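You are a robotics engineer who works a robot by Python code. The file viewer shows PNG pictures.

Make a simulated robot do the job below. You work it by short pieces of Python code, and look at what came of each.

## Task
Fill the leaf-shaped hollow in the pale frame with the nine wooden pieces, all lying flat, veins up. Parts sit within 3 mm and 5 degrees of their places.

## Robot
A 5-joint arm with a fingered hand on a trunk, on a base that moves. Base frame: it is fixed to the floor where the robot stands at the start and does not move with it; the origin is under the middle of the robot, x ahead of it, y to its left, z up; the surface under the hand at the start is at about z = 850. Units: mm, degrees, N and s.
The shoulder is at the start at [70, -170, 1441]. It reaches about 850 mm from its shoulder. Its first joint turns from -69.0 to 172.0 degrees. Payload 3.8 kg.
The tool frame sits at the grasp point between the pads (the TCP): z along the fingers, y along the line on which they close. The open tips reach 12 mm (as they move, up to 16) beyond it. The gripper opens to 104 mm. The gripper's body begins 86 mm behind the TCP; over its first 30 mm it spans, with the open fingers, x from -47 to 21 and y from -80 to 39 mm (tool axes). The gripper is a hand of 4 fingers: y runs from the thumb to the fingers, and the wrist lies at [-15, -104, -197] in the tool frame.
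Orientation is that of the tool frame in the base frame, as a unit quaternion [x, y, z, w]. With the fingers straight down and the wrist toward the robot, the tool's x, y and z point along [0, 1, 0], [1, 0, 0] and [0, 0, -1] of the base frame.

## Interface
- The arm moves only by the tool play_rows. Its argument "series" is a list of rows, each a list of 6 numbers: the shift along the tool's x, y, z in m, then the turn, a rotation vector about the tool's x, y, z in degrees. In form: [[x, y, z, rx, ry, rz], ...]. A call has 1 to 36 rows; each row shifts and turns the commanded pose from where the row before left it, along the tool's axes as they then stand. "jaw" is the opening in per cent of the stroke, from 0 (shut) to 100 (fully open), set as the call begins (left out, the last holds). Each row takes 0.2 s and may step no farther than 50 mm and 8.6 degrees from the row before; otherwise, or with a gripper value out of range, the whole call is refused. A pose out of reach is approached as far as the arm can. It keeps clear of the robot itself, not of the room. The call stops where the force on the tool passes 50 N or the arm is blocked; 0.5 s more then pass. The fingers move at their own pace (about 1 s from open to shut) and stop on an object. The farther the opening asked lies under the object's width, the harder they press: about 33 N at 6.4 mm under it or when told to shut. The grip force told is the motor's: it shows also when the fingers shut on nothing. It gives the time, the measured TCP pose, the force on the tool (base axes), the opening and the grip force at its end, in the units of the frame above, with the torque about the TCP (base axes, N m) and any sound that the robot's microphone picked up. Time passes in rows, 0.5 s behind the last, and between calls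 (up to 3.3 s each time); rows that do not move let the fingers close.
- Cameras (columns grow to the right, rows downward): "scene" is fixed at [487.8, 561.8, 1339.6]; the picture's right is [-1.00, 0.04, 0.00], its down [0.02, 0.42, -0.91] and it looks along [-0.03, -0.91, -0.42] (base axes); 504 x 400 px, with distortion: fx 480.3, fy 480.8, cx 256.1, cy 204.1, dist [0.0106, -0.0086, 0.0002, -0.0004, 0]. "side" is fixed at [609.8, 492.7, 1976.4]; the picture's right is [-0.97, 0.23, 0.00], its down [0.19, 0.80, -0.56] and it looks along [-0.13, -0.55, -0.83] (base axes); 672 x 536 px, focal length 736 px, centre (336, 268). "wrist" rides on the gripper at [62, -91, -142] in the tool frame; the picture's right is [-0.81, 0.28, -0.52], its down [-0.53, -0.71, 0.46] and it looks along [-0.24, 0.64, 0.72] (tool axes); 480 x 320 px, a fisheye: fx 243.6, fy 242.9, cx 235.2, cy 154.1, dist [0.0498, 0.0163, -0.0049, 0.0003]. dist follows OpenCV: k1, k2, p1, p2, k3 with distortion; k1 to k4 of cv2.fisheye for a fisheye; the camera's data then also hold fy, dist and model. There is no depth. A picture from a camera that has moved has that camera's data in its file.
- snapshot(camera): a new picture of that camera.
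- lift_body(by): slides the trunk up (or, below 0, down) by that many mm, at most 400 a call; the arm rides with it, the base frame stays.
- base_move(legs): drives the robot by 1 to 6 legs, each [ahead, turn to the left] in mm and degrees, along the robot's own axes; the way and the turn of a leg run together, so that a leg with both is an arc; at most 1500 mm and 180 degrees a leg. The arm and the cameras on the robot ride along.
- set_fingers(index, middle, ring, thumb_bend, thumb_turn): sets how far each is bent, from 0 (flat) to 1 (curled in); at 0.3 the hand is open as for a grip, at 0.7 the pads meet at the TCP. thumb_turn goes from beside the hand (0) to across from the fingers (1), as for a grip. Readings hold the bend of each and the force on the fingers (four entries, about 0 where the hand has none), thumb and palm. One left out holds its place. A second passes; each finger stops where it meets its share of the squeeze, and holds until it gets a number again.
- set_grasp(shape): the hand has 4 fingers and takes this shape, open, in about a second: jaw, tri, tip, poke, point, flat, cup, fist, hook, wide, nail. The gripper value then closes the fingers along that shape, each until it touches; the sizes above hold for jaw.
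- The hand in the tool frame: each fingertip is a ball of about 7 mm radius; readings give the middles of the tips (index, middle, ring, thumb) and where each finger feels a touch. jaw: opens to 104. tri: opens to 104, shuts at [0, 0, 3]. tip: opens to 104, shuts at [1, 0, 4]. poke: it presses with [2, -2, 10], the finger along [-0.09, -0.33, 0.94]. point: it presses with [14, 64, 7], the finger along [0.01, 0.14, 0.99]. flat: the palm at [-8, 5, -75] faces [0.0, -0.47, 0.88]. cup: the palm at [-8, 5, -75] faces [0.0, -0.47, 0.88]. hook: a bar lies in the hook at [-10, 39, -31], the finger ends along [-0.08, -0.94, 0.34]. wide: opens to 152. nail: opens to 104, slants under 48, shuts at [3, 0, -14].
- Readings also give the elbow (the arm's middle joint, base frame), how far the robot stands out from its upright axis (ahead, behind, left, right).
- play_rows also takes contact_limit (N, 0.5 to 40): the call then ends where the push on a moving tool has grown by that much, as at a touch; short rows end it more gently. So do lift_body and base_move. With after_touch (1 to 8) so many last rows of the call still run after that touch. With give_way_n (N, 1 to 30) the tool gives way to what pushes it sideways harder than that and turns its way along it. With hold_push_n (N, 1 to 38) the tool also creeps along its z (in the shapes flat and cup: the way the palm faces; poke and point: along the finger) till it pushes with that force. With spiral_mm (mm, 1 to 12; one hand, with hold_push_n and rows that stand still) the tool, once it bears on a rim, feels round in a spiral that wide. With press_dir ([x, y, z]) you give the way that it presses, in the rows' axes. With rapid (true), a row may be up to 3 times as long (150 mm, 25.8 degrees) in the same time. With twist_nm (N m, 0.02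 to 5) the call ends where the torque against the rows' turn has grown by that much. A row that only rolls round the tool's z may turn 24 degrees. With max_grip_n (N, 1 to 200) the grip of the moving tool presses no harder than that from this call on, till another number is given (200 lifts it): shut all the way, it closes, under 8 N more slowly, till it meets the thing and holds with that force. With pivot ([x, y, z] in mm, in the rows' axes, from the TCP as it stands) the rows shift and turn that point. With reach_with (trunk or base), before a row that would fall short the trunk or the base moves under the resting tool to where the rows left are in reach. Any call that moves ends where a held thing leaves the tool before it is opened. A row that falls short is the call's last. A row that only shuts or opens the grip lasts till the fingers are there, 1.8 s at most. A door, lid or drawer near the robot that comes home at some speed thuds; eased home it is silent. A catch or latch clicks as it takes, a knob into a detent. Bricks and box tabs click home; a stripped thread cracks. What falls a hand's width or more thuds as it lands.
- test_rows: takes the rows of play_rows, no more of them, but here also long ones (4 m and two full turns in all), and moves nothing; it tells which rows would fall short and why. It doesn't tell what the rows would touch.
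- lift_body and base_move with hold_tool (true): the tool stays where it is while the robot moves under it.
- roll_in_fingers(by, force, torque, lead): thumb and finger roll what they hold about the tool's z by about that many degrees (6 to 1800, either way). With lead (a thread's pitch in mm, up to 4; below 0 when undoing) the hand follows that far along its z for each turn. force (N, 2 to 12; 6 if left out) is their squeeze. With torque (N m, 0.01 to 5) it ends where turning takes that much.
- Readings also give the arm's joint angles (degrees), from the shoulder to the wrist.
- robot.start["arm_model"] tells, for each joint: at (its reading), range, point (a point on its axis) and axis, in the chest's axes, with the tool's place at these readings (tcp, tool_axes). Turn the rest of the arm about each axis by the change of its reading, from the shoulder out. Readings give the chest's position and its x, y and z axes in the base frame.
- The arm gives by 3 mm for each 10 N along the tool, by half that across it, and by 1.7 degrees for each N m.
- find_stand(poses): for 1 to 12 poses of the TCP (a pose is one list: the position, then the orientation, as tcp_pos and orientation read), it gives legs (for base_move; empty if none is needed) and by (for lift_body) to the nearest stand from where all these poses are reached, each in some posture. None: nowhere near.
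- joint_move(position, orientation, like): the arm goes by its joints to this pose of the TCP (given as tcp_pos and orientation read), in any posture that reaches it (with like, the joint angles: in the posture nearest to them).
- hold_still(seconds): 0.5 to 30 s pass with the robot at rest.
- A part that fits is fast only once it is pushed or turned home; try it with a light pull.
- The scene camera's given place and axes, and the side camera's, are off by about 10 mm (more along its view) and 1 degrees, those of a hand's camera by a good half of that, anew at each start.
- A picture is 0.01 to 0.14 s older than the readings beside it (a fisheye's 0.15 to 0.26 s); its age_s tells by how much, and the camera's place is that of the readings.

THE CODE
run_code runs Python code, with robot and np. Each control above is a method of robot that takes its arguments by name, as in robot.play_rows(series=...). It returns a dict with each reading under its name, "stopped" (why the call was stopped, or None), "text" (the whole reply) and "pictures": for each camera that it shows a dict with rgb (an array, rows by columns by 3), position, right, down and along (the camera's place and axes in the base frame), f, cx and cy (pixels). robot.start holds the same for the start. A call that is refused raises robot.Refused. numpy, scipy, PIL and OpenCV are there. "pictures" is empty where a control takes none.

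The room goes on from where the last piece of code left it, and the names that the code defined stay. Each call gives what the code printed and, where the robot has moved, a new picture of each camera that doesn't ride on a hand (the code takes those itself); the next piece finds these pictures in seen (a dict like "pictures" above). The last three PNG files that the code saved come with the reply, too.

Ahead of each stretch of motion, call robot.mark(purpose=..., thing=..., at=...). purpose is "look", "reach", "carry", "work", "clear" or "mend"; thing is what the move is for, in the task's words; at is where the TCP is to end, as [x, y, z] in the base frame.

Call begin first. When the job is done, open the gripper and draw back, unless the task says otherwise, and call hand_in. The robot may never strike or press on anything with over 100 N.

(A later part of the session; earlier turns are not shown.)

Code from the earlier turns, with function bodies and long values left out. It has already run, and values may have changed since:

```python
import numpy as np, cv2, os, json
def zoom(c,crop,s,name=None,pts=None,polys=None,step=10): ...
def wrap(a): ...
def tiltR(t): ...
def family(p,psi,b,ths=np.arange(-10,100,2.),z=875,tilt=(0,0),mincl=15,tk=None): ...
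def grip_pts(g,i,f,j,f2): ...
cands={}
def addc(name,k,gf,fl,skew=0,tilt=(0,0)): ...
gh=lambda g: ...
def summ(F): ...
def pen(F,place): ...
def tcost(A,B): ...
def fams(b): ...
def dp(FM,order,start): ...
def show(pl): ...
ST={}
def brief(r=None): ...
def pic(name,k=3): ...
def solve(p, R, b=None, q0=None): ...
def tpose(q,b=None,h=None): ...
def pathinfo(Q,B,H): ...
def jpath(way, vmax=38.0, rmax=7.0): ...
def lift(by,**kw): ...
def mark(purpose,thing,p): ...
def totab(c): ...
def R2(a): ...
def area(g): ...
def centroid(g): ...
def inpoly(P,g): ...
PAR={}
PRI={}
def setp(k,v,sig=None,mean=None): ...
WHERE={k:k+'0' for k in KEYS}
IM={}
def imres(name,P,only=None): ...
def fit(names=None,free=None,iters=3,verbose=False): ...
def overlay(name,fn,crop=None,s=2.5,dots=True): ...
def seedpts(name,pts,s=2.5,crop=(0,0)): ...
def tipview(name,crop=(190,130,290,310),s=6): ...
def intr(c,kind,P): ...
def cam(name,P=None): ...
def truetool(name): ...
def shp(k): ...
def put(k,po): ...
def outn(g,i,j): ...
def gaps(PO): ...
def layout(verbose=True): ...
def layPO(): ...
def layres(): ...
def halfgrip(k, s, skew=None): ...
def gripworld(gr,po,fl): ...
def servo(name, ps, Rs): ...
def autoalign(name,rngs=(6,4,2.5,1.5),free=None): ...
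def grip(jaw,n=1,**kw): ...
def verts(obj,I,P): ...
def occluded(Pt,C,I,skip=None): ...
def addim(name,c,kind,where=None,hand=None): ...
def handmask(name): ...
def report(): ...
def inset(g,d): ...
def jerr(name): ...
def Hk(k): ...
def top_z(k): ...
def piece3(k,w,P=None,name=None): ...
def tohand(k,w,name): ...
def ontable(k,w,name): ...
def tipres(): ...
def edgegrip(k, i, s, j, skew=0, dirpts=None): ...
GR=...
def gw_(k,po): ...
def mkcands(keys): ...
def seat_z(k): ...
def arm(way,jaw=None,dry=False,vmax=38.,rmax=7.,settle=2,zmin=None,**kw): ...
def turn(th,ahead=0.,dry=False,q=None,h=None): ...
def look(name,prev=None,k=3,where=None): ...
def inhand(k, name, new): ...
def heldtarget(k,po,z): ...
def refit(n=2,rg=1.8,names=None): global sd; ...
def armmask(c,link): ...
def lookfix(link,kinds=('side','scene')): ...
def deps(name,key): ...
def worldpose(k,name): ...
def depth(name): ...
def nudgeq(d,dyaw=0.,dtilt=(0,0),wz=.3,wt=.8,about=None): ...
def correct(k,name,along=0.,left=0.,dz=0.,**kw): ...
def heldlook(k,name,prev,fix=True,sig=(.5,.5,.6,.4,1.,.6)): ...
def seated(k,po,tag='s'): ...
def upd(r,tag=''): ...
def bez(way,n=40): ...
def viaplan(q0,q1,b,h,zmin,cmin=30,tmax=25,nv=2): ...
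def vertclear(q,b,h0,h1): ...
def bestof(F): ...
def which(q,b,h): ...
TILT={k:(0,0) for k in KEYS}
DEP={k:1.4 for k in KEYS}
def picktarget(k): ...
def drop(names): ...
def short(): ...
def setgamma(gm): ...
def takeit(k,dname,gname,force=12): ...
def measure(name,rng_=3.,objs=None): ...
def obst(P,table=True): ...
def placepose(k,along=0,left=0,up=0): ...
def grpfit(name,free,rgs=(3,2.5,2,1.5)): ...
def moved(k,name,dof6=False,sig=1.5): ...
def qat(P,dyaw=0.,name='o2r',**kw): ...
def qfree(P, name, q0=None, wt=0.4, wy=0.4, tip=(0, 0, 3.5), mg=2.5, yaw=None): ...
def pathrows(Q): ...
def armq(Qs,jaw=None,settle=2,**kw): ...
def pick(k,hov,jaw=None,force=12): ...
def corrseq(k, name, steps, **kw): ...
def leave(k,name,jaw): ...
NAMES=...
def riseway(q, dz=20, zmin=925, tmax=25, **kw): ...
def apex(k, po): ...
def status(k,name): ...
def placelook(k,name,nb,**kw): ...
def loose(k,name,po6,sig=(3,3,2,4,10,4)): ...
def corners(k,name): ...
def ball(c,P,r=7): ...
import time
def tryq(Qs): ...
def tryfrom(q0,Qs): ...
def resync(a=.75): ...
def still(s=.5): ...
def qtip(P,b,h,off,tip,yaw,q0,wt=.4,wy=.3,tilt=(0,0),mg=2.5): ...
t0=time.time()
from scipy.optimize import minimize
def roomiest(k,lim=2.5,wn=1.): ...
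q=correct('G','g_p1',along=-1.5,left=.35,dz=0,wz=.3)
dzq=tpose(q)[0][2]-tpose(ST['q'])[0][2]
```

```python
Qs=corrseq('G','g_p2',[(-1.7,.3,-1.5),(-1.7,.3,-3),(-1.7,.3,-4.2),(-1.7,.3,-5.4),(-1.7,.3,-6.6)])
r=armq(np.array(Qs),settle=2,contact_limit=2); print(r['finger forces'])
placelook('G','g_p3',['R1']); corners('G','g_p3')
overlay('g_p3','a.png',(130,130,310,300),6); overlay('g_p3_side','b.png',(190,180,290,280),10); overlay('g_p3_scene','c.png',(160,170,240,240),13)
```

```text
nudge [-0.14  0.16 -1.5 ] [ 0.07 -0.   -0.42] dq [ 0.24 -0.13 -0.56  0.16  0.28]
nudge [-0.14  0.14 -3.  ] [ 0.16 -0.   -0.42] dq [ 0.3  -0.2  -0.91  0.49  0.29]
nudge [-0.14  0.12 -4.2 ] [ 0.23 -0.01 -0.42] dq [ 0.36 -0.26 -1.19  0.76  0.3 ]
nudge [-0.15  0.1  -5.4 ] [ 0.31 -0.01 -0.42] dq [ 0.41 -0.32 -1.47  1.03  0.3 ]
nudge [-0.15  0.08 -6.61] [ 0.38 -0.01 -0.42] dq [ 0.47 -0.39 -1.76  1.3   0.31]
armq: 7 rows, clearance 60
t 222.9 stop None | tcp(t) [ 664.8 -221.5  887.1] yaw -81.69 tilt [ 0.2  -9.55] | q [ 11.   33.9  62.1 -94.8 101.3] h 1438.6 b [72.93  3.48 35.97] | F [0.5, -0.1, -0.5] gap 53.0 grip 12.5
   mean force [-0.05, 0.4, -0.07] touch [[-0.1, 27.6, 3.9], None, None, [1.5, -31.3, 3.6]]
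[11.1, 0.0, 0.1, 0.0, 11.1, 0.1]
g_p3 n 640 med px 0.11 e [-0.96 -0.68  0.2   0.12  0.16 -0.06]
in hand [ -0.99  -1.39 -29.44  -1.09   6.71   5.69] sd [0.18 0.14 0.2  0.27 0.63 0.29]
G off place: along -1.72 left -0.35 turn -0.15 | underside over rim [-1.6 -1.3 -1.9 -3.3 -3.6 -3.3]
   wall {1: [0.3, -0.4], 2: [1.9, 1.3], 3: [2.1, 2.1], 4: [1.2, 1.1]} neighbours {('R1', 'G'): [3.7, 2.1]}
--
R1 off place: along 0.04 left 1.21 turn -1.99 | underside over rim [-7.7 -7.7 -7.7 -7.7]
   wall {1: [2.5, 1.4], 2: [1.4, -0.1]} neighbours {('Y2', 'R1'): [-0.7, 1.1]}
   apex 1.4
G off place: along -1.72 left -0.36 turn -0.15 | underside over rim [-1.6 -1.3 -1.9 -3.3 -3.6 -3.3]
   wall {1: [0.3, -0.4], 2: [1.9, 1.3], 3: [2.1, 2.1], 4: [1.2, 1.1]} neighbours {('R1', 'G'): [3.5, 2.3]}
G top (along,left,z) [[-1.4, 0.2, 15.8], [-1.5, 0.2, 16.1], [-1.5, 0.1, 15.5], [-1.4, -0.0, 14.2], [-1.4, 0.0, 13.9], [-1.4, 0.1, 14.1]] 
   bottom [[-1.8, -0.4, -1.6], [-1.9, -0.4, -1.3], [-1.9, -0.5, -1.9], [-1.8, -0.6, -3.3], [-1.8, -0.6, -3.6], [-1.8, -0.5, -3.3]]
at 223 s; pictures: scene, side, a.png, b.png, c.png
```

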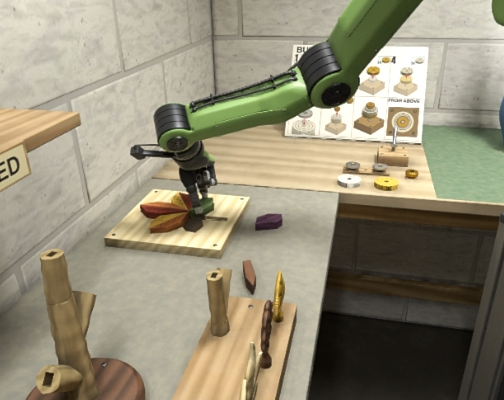

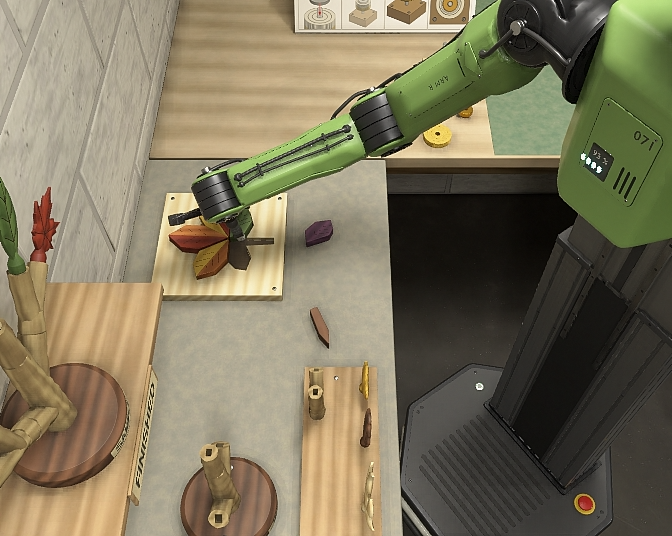

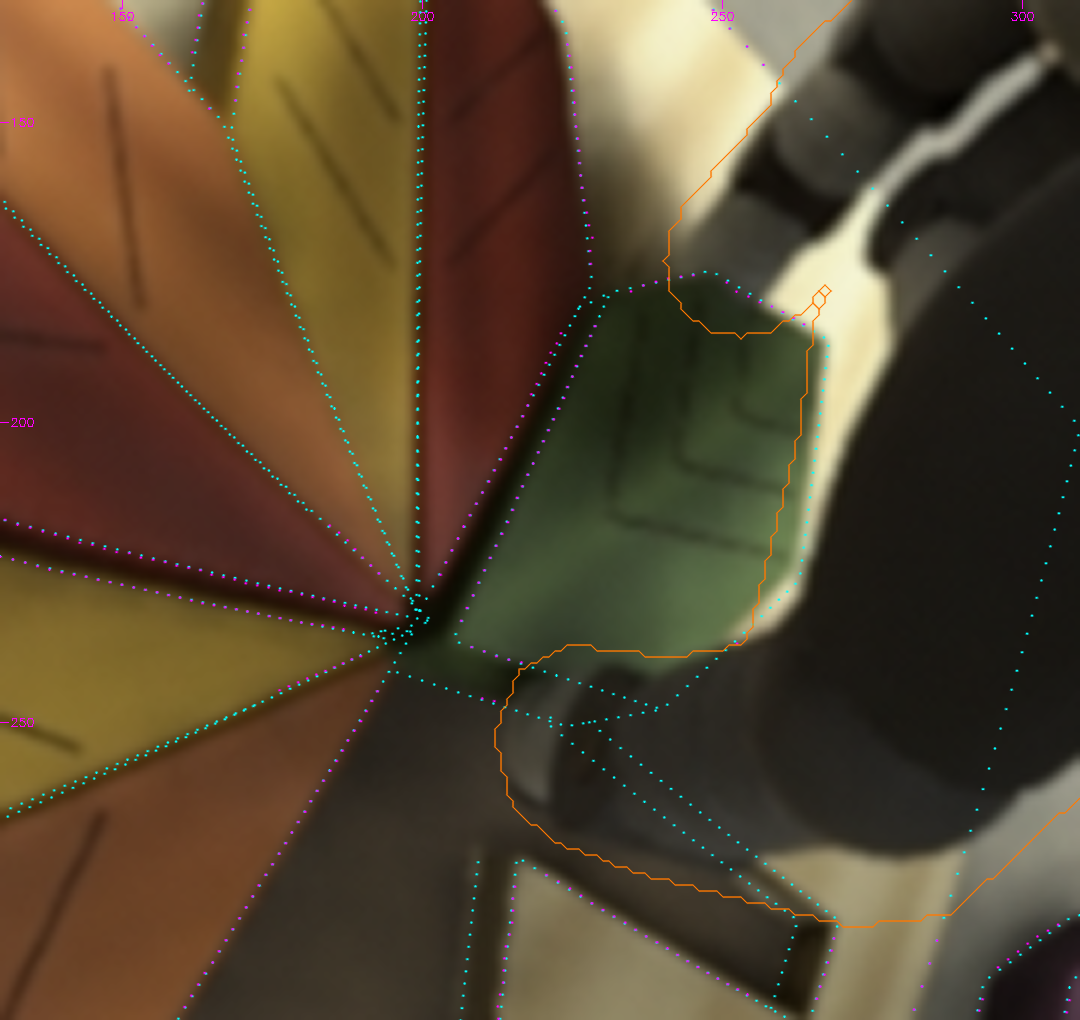

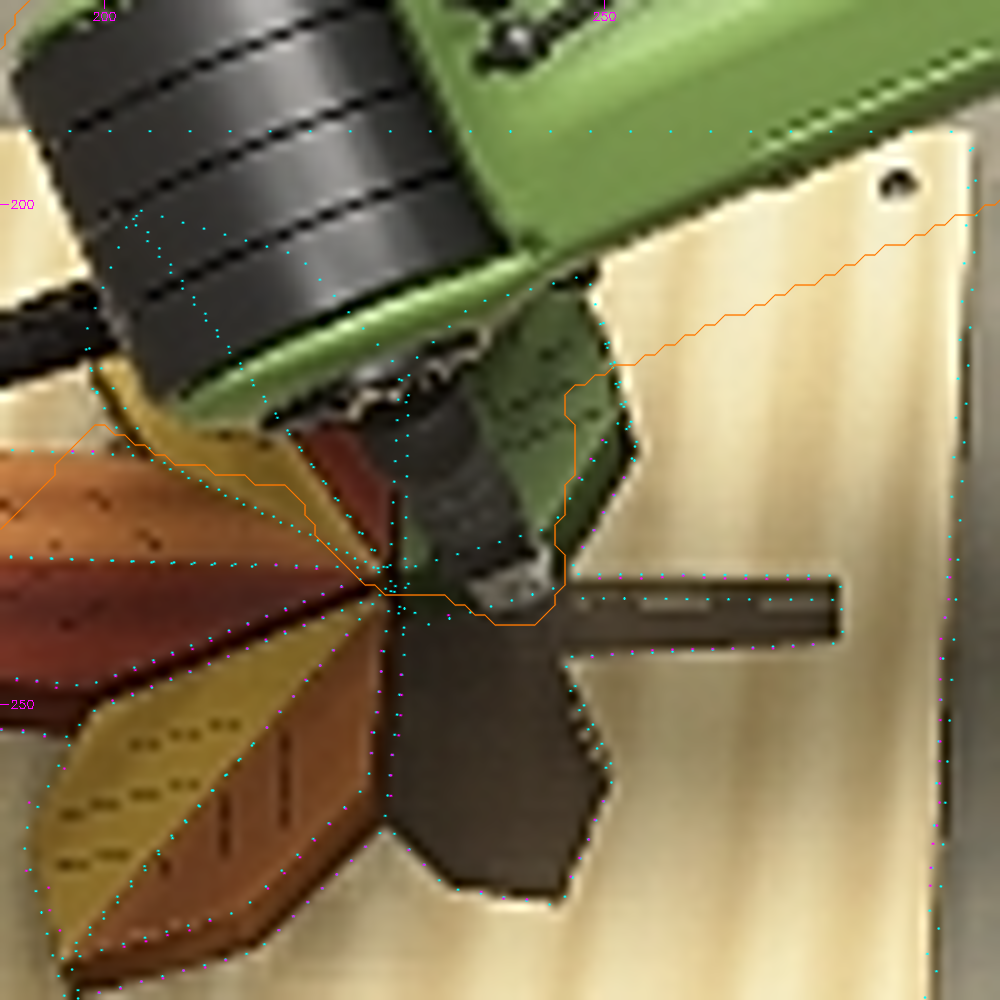

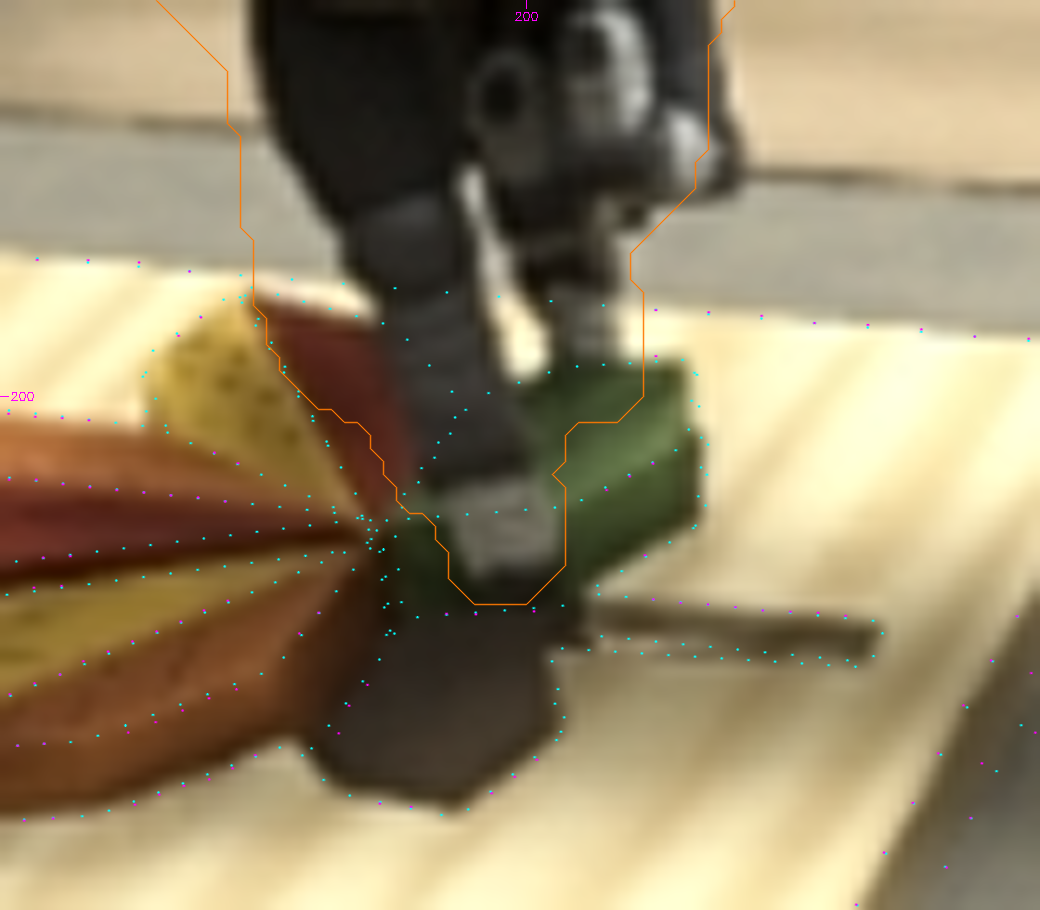

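```python
Qs=corrseq('G','g_p3',[(-1.3,.1,-1.2),(-.5,.15,-2.3),(.3,.15,-3.2),(.4,.15,-3.9)])
mark('carry',NAMES['G'],placepose('G')[0])
r=armq(np.array(Qs),settle=2,contact_limit=2.5); print(r['finger forces'])
placelook('G','g_p4',['R1']); corners('G','g_p4')
overlay('g_p4','a.png',(130,130,310,300),6); overlay('g_p4_side','b.png',(190,180,290,280),10)
```

```text
nudge [ 0.28 -0.57 -1.2 ] [ 0.06 -0.    0.15] dq [ 0.02 -0.01 -0.3   0.39 -0.13]
nudge [ 0.04 -1.33 -2.3 ] [ 0.06 -0.    0.15] dq [-0.   -0.02 -0.53  0.65 -0.11]
nudge [-0.24 -2.08 -3.2 ] [ 0.05 -0.    0.15] dq [-0.05 -0.02 -0.71  0.85 -0.09]
nudge [-0.28 -2.18 -3.9 ] [ 0.08 -0.    0.15] dq [-0.02 -0.05 -0.87  1.01 -0.09]
armq: 6 rows, clearance 56
t 224.5 stop None | tcp(t) [ 663.8 -223.   882.7] yaw -81.69 tilt [ 0.31 -9.55] | q [ 11.1  33.7  61.1 -93.8 101.3] h 1438.6 b [72.9   3.54 35.97] | F [0.1, -0.2, 0.0] gap 52.9 grip 11.9
   mean force [-0.37, 0.28, 0.85] touch [[-0.1, 29.5, 4.2], None, None, [1.0, -31.1, 2.8]]
[11.9, 0.0, 0.0, 0.1, 11.3, 0.0]
g_p4 n 613 med px 0.12 e [-0.91 -0.55 -0.65  0.21  0.08 -0.04]
in hand [ -0.86  -1.2  -29.88  -1.3    5.95   5.52] sd [0.19 0.16 0.29 0.27 0.71 0.3 ]
G off place: along -0.55 left -0.16 turn -0.67 | underside over rim [-6.3 -5.7 -6.2 -7.8 -8.4 -8.2]
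   wall {1: [0.7, -0.2], 2: [1.4, 0.4], 3: [1.3, 1.1], 4: [0.9, 0.6]} neighbours {('R1', 'G'): [3.5, 2.7]}
--
R1 off place: along -0.19 left 1.05 turn -1.80 | underside over rim [-7.7 -7.7 -7.7 -7.7]
   wall {1: [2.3, 1.3], 2: [1.5, 0.1]} neighbours {('Y2', 'R1'): [-0.3, 1.1]}
   apex 1.6
G off place: along -0.54 left -0.17 turn -0.62 | underside over rim [-6.2 -5.7 -6.3 -7.9 -8.4 -8.2]
   wall {1: [0.7, -0.2], 2: [1.4, 0.4], 3: [1.2, 1.1], 4: [0.9, 0.7]} neighbours {('R1', 'G'): [3.1, 2.4]}
G top (along,left,z) [[-0.2, 0.9, 11.2], [-0.4, 0.7, 11.8], [-0.5, 0.4, 11.2], [-0.2, 0.0, 9.6], [-0.1, 0.2, 9.1], [-0.0, 0.4, 9.3]] 
   bottom [[-0.6, 0.1, -6.2], [-0.8, -0.1, -5.7], [-0.8, -0.4, -6.3], [-0.6, -0.8, -7.9], [-0.5, -0.6, -8.4], [-0.4, -0.5, -8.2]]
at 224 s; pictures: scene, side, a.png, b.png
```

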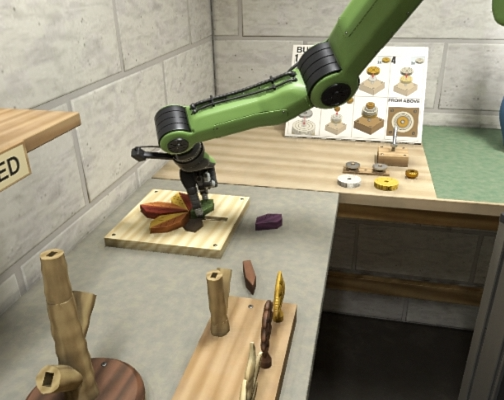

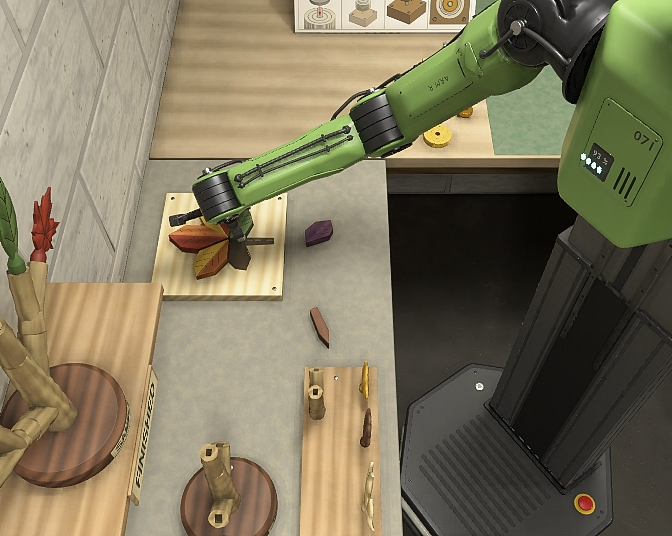

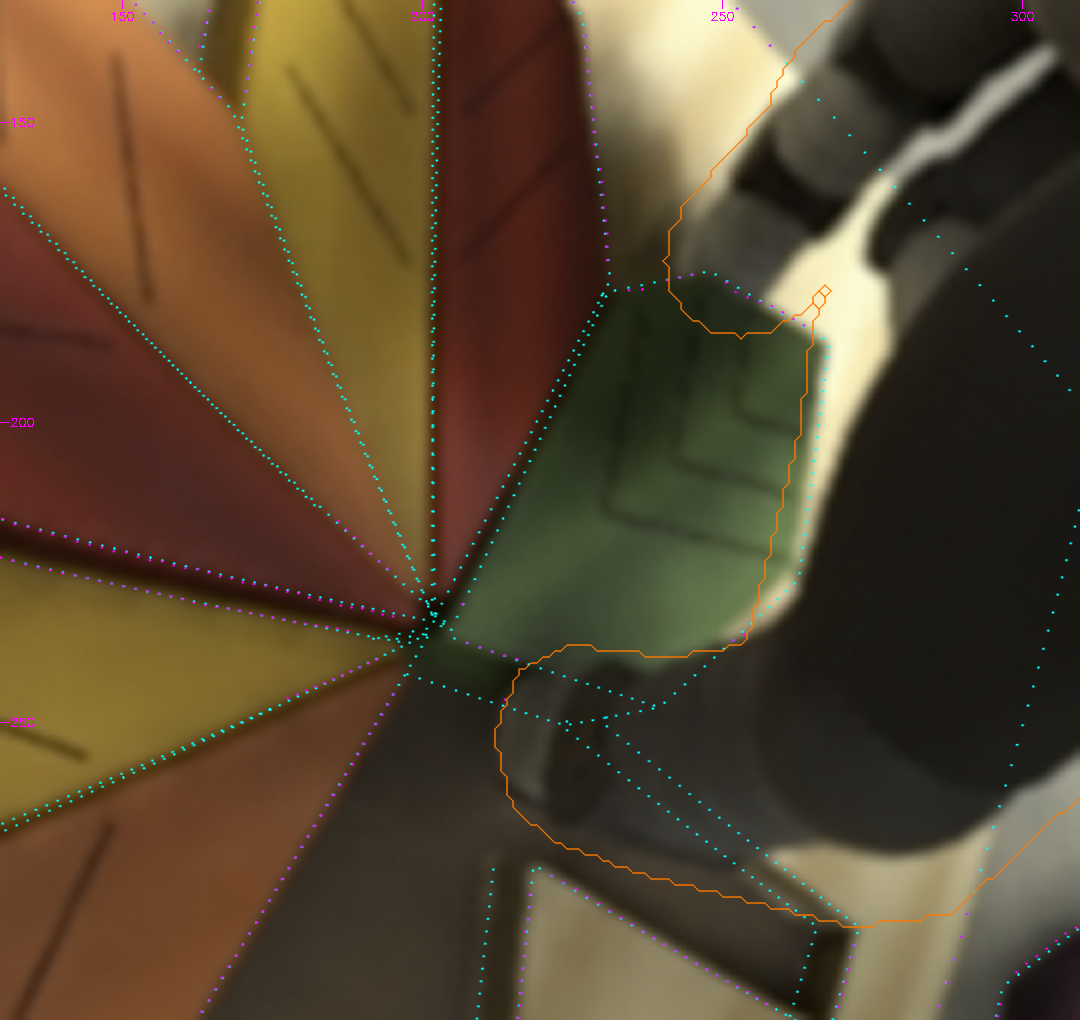

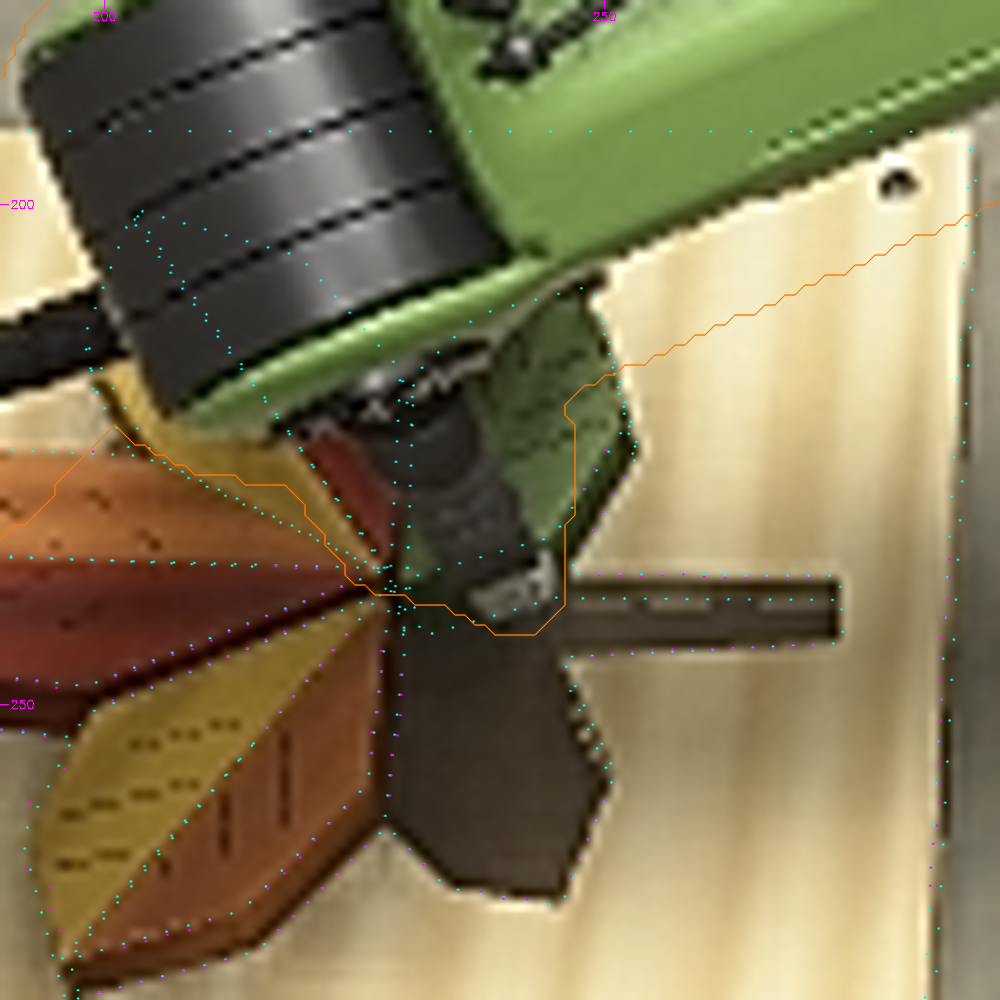

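```python
Qs=corrseq('G','g_p4',[(0,.1,.5),(.8,.2,.6)])
r=armq(np.array(Qs),settle=1,contact_limit=2.5); print(r['finger forces'])
heldlook('G','g_p5',None,fix=False)
leave('G','g_p5',60)
look('g_r'); autoalign('g_r',(3,2,1.5)); lookfix('g_r'); f=loose('G','g_r',np.r_[PAR['po_'+WHERE['G']][:3],0,0,0],(2,2,2,2,3,3)); grpfit('g_r',[f],(3,2.5,2,1.5)); status('G','g_r'); corners('G','g_r')
overlay('g_r','a.png',(130,130,310,300),6); overlay('g_r_side','b.png',(190,180,290,280),10)
```

```text
nudge [ 0.07 -0.57  0.5 ] [-0.02  0.    0.62] dq [-0.32  0.11  0.47  0.13 -0.4 ]
nudge [-0.12 -1.33  0.6 ] [-0.1   0.    0.62] dq [-0.4   0.17  0.51  0.12 -0.39]
armq: 3 rows, clearance 56
t 225.2 stop None | tcp(t) [ 663.7 -225.4  882.7] yaw -81.23 tilt [ 0.23 -9.66] | q [ 10.8  33.9  61.5 -93.7 100.9] h 1438.6 b [72.86  3.61 35.97] | F [-1.6, 2.8, 0.0] gap 52.3 grip 12.4
   mean force None touch [[0.4, 28.3, 4.5], None, None, [1.2, -30.9, 2.5]]
[10.6, 0.1, 0.0, 0.0, 12.6, 0.0]
g_p5 n 620 med px 0.11 e [-0.65  0.38  0.03  0.21  0.05  0.02]
in hand [ -1.03  -1.11 -29.65  -1.3    5.4    5.37] sd [0.2  0.19 0.3  0.32 0.81 0.31]
G off place: along 0.11 left -0.19 turn 0.07 | underside over rim [-6.3 -5.5 -5.9 -7.7 -8.4 -8.3]
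   wall {1: [0.4, -0.1], 2: [0.9, 0.4], 3: [0.5, 0.6], 4: [0.5, 0.5]} neighbours {('R1', 'G'): [3.8, 2.5]}
t 226.6 stop None | tcp(t) [ 664.5 -225.3  883.1] yaw -81.24 tilt [ 0.35 -9.67] | q [ 10.9  33.9  61.4 -93.6 100.9] h 1438.6 b [72.86  3.61 35.97] | F [-0.4, 1.0, -0.6] gap 63.5 grip 0.0
   tips [0.1, 37.9, 3.1] [-0.2, -40.4, 3.2] [0.0, 0.0, 0.0, 0.0, 0.0, 0.1] {}
g_r n 581 med px 0.12 e [-0.15 -0.32 -0.04  0.13  0.01  0.01]
G off place: along 0.46 left -0.24 turn -1.86 | underside over rim [-7.2 -7.  -7.3 -8.1 -8.4 -8.2]
   wall {1: [1.1, -0.5], 2: [0.9, -0.9], 3: [1.0, 0.4], 4: [1.1, 0.5]} neighbours {('R1', 'G'): [2.8, 3.2]}
G top (along,left,z) [[0.7, 1.3, 10.3], [-0.0, 0.7, 10.5], [-0.0, -0.2, 10.2], [0.6, -1.2, 9.3], [1.2, -0.7, 9.1], [1.3, -0.1, 9.2]] 
   bottom [[0.5, 0.9, -7.2], [-0.2, 0.4, -7.0], [-0.3, -0.6, -7.3], [0.4, -1.5, -8.1], [1.0, -1.1, -8.4], [1.1, -0.5, -8.2]]
at 227 s; pictures: scene, side, a.png, b.png
```

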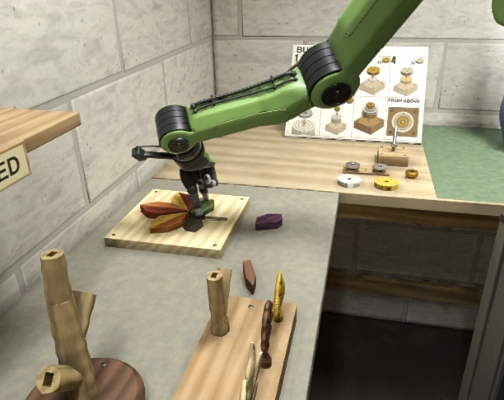

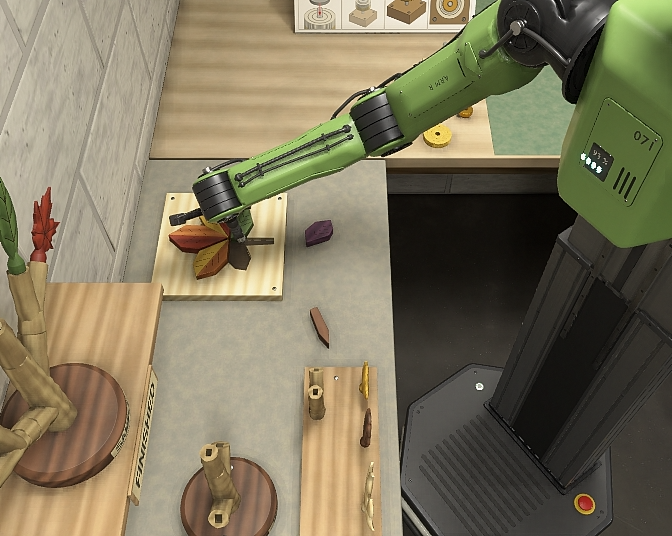

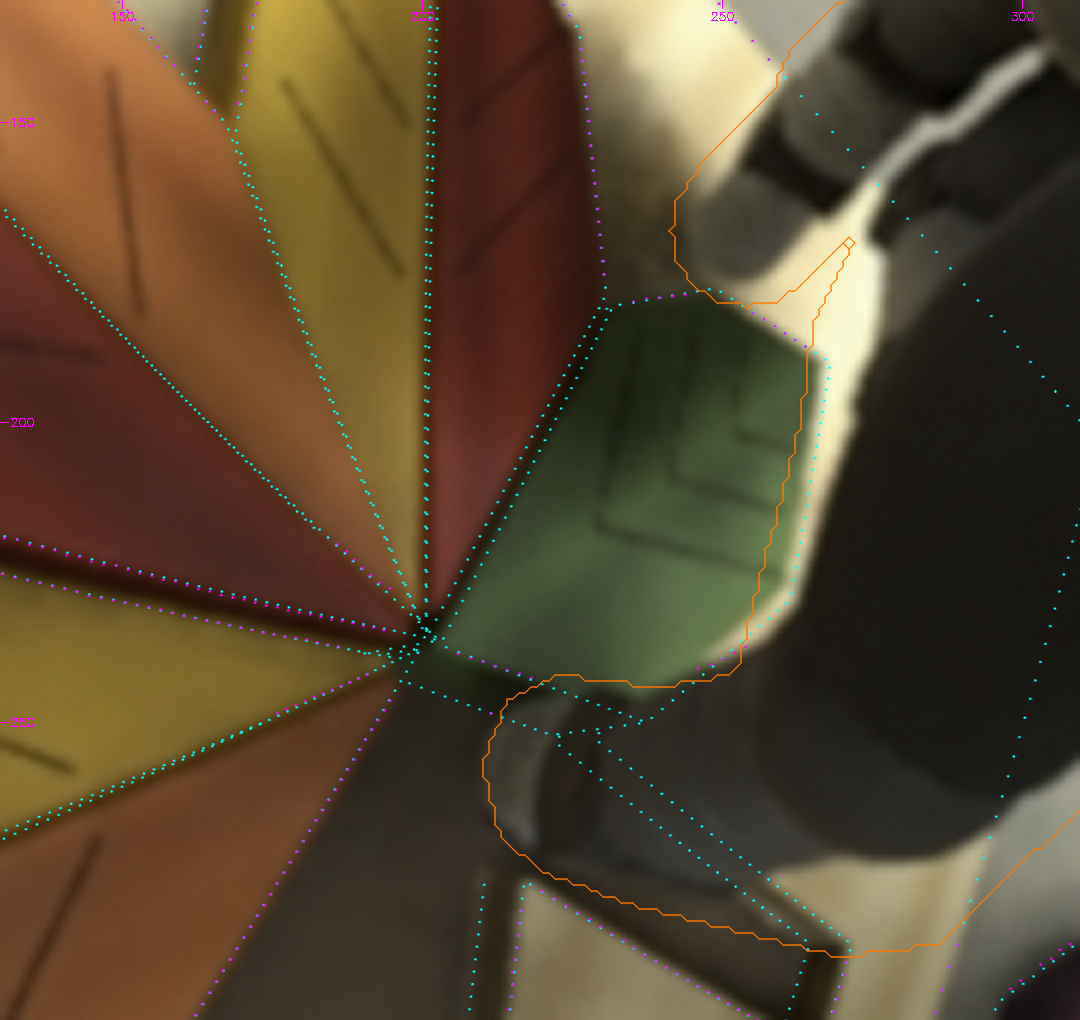

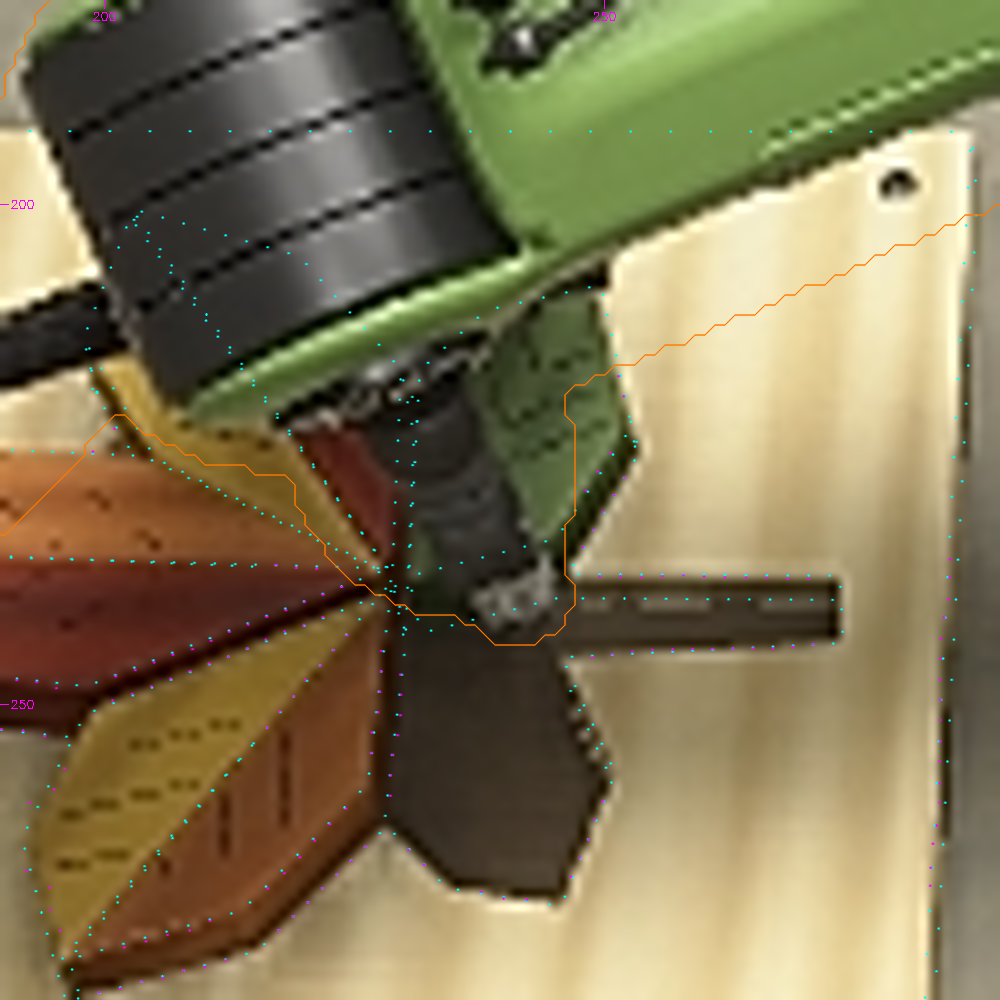

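```python
x=PAR['po_'+WHERE['G']]; x[3:]=0; PRI['po_'+WHERE['G']]=(x.copy(),np.array([3,3,3,1e-3,1e-3,1e-3]))
LP=layPO(); gP=put('P',LP['P']); gO2=put('O2',PAR['po_'+WHERE['O2']][:3]); print(gP.round(1).tolist(),LP['P'],PAR['po_P0']); print(gO2.round(1).tolist(),put('P',PAR['po_P0'][:3]).round(1).tolist())
eo=gO2[2]-gO2[1]; eo/=np.linalg.norm(eo); no=np.array([-eo[1],eo[0]])
for s in (5,7,9,11):
    for sk in (0,4,8,12):
        g=edgegrip('P',4,s,1,skew=sk); a=g['a']+LP['P'][2]; y=R2(a)@[1,0]; A=R2(LP['P'][2])@g['p']+LP['P'][:2]+y*(g['w']/2+7)
        print(s,sk,'w %.1f s2 %.1f/%.1f L1 %.1f off %.1f skews'%(g['w'],g['s2'],g['L2'],g['L1'],g['off']),np.round(g['skews'],0),'yaw %.0f'%wrap(a+180),'thumb to O2 face %.1f, 14 out %.1f'%((A-gO2[1])@no,(A+y*14-gO2[1])@no))
```

```text
[[676.7, -184.8], [650.9, -176.8], [638.6, -149.9], [646.1, -121.6], [665.9, -125.2], [677.9, -138.6]] [ 659.85 -151.94  115.03] [ 515.7  -215.42 -130.65    0.      0.      0.  ]
[[680.5, -184.8], [680.7, -139.0], [700.6, -111.1], [730.5, -100.3]] [[538.7, -186.6], [542.1, -213.3], [522.6, -235.6], [493.7, -240.4], [488.8, -220.9], [496.1, -204.5]]
5 0 w 36.9 s2 30.4/29.5 L1 17.9 off -15.2 skews [-9.  9.] yaw -147 thumb to O2 face 13.4, 14 out 8.3
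5 4 w 37.6 s2 26.9/29.5 L1 17.9 off -13.3 skews [-5. 13.] yaw -143 thumb to O2 face 13.5, 14 out 9.3
5 8 w 38.4 s2 23.4/29.5 L1 17.9 off -11.4 skews [-1. 17.] yaw -139 thumb to O2 face 13.6, 14 out 10.4
5 12 w 39.6 s2 19.7/29.5 L1 17.9 off -9.4 skews [ 3. 21.] yaw -135 thumb to O2 face 13.7, 14 out 11.4
7 0 w 37.5 s2 28.4/29.5 L1 17.9 off -13.2 skews [-9.  9.] yaw -147 thumb to O2 face 11.4, 14 out 6.4
7 4 w 38.2 s2 24.9/29.5 L1 17.9 off -11.3 skews [-5. 13.] yaw -143 thumb to O2 face 11.5, 14 out 7.4
7 8 w 39.1 s2 21.3/29.5 L1 17.9 off -9.4 skews [-1. 17.] yaw -139 thumb to O2 face 11.6, 14 out 8.4
7 12 w 40.2 s2 17.6/29.5 L1 17.9 off -7.4 skews [ 3. 21.] yaw -135 thumb to O2 face 11.7, 14 out 9.5
9 0 w 38.1 s2 26.4/29.5 L1 17.9 off -11.2 skews [-9.  9.] yaw -147 thumb to O2 face 9.5, 14 out 4.4
9 4 w 38.8 s2 22.8/29.5 L1 17.9 off -9.3 skews [-5. 13.] yaw -143 thumb to O2 face 9.6, 14 out 5.4
9 8 w 39.7 s2 19.2/29.5 L1 17.9 off -7.4 skews [-1. 17.] yaw -139 thumb to O2 face 9.7, 14 out 6.5
9 12 w 40.9 s2 15.4/29.5 L1 17.9 off -5.4 skews [ 3. 21.] yaw -135 thumb to O2 face 9.8, 14 out 7.5
11 0 w 38.7 s2 24.4/29.5 L1 17.9 off -9.2 skews [-9.  9.] yaw -147 thumb to O2 face 7.5, 14 out 2.5
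11 4 w 39.4 s2 20.8/29.5 L1 17.9 off -7.3 skews [-5. 13.] yaw -143 thumb to O2 face 7.6, 14 out 3.5
11 8 w 40.3 s2 17.1/29.5 L1 17.9 off -5.4 skews [-1. 17.] yaw -139 thumb to O2 face 7.7, 14 out 4.5
11 12 w 41.5 s2 13.3/29.5 L1 17.9 off -3.4 skews [ 3. 21.] yaw -135 thumb to O2 face 7.8, 14 out 5.6
at 227 s; pictures: none, as the robot has not moved
```

```python
GR['P']=(edgegrip('P',4,6.5,1,skew=7),180); mkcands(['P','S']); _,p1,a1,p2,a2,_=cands['P']; print(p1,a1,p2,a2,GR['P'])
for tl in [(0,0),(0,-10),(0,10)]:
    print('tilt',tl)
    F=family(p1,a1,ST['b'][:2],ths=np.arange(24,44,2.),z=870,tilt=tl,mincl=5); print(F[:,2:].round(1))
    F=family(p2,a2,ST['b'][:2],ths=np.arange(24,44,1.),z=883,tilt=tl); print(F[:,2:].round(1))
_,p1,a1,p2,a2,_=cands['S']; print('S',p1,a1,p2,a2)
F=family(p1,a1,ST['b'][:2],ths=np.arange(30,50,2.),z=874,mincl=5); print(F[:,2:].round(1))
F=family(p2,a2,ST['b'][:2],ths=np.arange(30,50,1.),z=887); print(F[:,2:].round(1))
```

```text
[ 508.85 -223.4 ] -25.508897833687286 [ 655.4  -142.41] -139.82961614564755 ({'p': array([10.51,  0.  ]), 'a': np.float64(-74.86180787808979), 'w': np.float64(38.653992061594714), 's2': np.float64(22.732809756114282), 'L2': np.float64(29.53847266893042), 'L1': np.float64(17.91020854312316), 'off': -10.383420941679862, 'skews': (-1.602673135014527, 15.602673135014527)}, 180)
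tilt (0, 0)
[[  24.  1342.6  -33.    45.   123.9  -74.2   80.4   43.    20.1    0.4    1.3]
 [  26.  1344.8  -36.2   48.1  123.8  -73.1   85.9   43.    20.2    0.4    1.2]
 [  28.  1345.4  -39.8   51.5  124.   -72.2   91.8   43.    20.     0.4    1.2]
 [  30.  1344.3  -43.7   55.4  124.4  -71.4   98.5   43.    19.6    0.5    1.3]
 [  32.  1341.   -48.4   60.4  125.2  -70.9  106.4   43.    17.6    0.7    1.4]
 [  34.  1334.1  -54.8   67.9  126.5  -70.5  117.5   43.    11.2    1.4    1.9]]
[[  30.  1424.7   37.5   21.2   32.4 -105.4  151.5   56.     9.6    0.4    2.1]
 [  31.  1438.1   39.3   21.7   25.5 -100.4  151.7   56.    14.6    0.4    1.8]
 [  32.  1446.7   41.2   22.2   19.3  -96.3  151.7   56.    17.3    0.3    1.6]
 [  33.  1452.    43.    23.    13.8  -92.8  151.7   56.    11.8    0.3    1.4]
 [  34.  1454.8   44.7   23.7    8.9  -89.7  151.6   56.     6.9    0.3    1.3]]
tilt (0, -10)
[[  24.  1301.   -25.6   43.1  129.8  -93.1   69.3   43.8   14.2    0.4    1.5]
 [  26.  1313.7  -28.9   44.9  128.3  -90.4   73.8   43.8   15.7    0.4    1.3]
 [  28.  1324.9  -32.    46.6  126.8  -88.1   78.2   43.8   17.2    0.3    1.2]
 [  30.  1334.7  -35.    48.2  125.5  -85.9   82.5   43.8   18.5    0.3    1.2]
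 [  32.  1343.3  -38.    49.7  124.3  -84.    86.8   43.8   19.7    0.3    1.1]
 [  34.  1350.9  -40.9   51.2  123.2  -82.3   91.    43.8   20.8    0.3    1.1]
 [  36.  1357.4  -43.7   52.6  122.2  -80.7   95.2   43.8   21.8    0.3    1. ]
 [  38.  1363.   -46.5   54.   121.3  -79.2   99.4   43.8   19.5    0.3    1. ]
 [  40.  1367.8  -49.4   55.3  120.5  -77.9  103.6   43.8   16.6    0.4    1. ]
 [  42.  1371.6  -52.3   56.6  119.8  -76.6  107.8   43.8   13.7    0.4    1.1]]
[[  25.  1389.5   48.    19.1   21.5 -107.4  142.9   56.8    7.6    0.5    2.2]
 [  26.  1397.6   49.9   19.8   15.4 -103.3  142.9   56.8   11.7    0.4    1.9]
 [  27.  1402.2   51.6   20.7   10.3 -100.   142.8   56.8    8.3    0.4    1.6]]
tilt (0, 10)
[[  24.  1334.3  -42.1   55.6  124.5  -60.9   99.2   39.6   19.5    1.2    2.9]]
[[  35.  1428.6   27.2   24.    46.4 -108.2  160.4   52.6    6.8    0.4    2.1]
 [  36.  1448.6   28.6   24.    39.4 -102.8  161.    52.6   11.     0.4    1.8]
 [  37.  1463.5   30.1   24.2   32.8  -98.   161.3   52.6   10.7    0.3    1.6]]
S [506.22  -5.85] 21.93634462910677 [ 637.74 -186.75] -87.9935941594704
[[  36.  1450.4  -24.1   16.6  106.2  -47.    25.6   47.    37.8    1.1    4.4]
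 [  38.  1429.1  -26.6   20.1  111.4  -50.4   30.7   47.    32.6    0.9    3.7]
 [  40.  1409.3  -29.2   24.   115.9  -53.2   36.2   47.    28.1    0.7    3.1]
 [  42.  1389.6  -31.9   28.5  120.3  -55.9   42.4   47.    23.7    0.7    2.8]
 [  44.  1368.9  -35.    34.   124.7  -58.5   49.6   47.    19.3    0.6    2.6]
 [  46.  1345.1  -38.7   41.3  129.5  -61.3   58.8   47.    14.5    0.6    2.6]
 [  48.  1309.6  -44.6   54.4  136.1  -65.    74.2   47.     7.9    1.9    4.7]]
[[  34.  1375.3    4.2   33.4   88.3 -110.5  114.1   60.     4.5    0.4    2.1]
 [  35.  1397.2    3.3   32.9   84.7 -106.6  115.5   60.     8.4    0.4    1.9]
 [  36.  1417.2    2.7   32.5   81.1 -103.1  116.8   60.    11.9    0.4    1.7]
 [  37.  1435.7    2.3   32.1   77.5  -99.6  117.9   60.    15.4    0.4    1.5]
 [  38.  1452.9    2.1   31.8   73.9  -96.4  119.    60.    18.6    0.4    1.4]]
at 227 s; pictures: none, as the robot has not moved
```

```python
DEP['P']=0.5; TILT['P']=(0,0)
ps,Rs=picktarget('P'); bb=np.r_[ST['b'][:2],31.5]; qq,pz=solve(ps,Rs,bb,[-47,59,125,-71,104]); print(ps,qq,ps[2]-pz); resync(.5)
Qs=riseway(qq,dz=24,zmin=925,tmax=25); cl,W,tl=pathinfo(Qs,ST['b'],ST['h']); print(np.c_[W,tl,cl].round(0)[::2]); print(tryq(Qs)); turn(31.5,dry=True,q=qq)
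mark('reach',NAMES['P'],ps)
armq(Qs,settle=0); turn(31.5); look('p_a'); lookfix('p_a'); autoalign('p_a',(6,4,2.5,1.5))
fs=[moved(k,'p_a',sig=1.) for k in ('G','R1')]; grpfit('p_a',fs); status('G','p_a'); status('R1','p_a')
q,by=servo('p_a',ps,Rs); overlay('p_a','a.png'); overlay('p_a_side','b.png',(150,170,290,290),8)
```

```text
[ 508.85 -223.4   869.5 ] [-47.14  59.   124.94 -71.01 104.27] 1341.6082301366246
resync [ 10.63  33.89  61.83 -93.8  100.93]
nudge [ 0.  0. 24.] [-1.53  0.03  0.  ] dq [-1.04  1.27  5.45 -5.23 -0.13]
  via: clear 81 z 907..966 tilt 10 length 187 (direct 155) rows 12
  rise way 13 rows, clear 64 [[664.0, -225.0, 890.0], [664.0, -225.0, 907.0], [666.0, -227.0, 929.0], [661.0, -227.0, 945.0], [651.0, -224.0, 953.0]] [ 525. -189.  966.]
[[ 664. -225.  890.   10.   64.]
 [ 666. -227.  929.    8.  103.]
 [ 651. -224.  953.    7.  127.]
 [ 619. -216.  952.    6.  126.]
 [ 579. -206.  949.    4.  122.]
 [ 541. -196.  957.    1.  130.]
 [ 525. -189.  966.    0.  139.]]
every row is in reach
turn -4.5: clearance 139, tcp [ 525. -189.  966.] [ 509. -223.  966.]
armq: 13 rows, clearance 57
t 229.7 stop None | tcp(t) [ 524.8 -188.4  969.4] yaw -21.03 tilt [0.1  0.05] | q [-47.4  59.4 125.2 -71.1 104.7] h 1438.6 b [72.85  3.63 35.97] | F [0.0, 0.0, -0.6] gap 63.5 grip 0.1
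   mean force None touch None
turn -4.5: clearance 139, tcp [ 525. -189.  966.] [ 509. -223.  966.]
t 230.7 stop None | tcp(t) [ 508.5 -223.2  967.2] yaw -25.49 tilt [0. 0.] | q [-47.4  59.3 125.1 -70.9 104.6] h 1439.6 b [72.28  4.41 31.49] | F [0.3, 0.5, 0.0] gap 63.5 grip 0.0
p_a n 493 med px 0.11 e [-0.99 -1.38  0.14  0.03  0.01 -0.07]
G off place: along -0.09 left 0.47 turn -1.97 | underside over rim [-7.7 -7.7 -7.7 -7.7 -7.7 -7.7]
   wall {1: [1.8, 0.2], 2: [1.8, -0.0], 3: [1.0, 0.3], 4: [0.6, -0.1]} neighbours {('R1', 'G'): [2.6, 2.8]}
R1 off place: along -0.09 left 1.53 turn -2.04 | underside over rim [-7.7 -7.7 -7.7 -7.7]
   wall {1: [2.8, 1.7], 2: [1.7, 0.2]} neighbours {('Y2', 'R1'): [-1.0, 0.8], ('R1', 'G'): [2.6, 2.8]}
   apex 1.3
servo: shift [  0.81   0.86 -98.24] turn [-0.01 -0.04  0.03] dq [ 0.37 -0.36 -0.07 -0.11 -0.5 ] arm dz -0.2 trunk -98.1
at 231 s; pictures: scene, side, a.png, b.png
```

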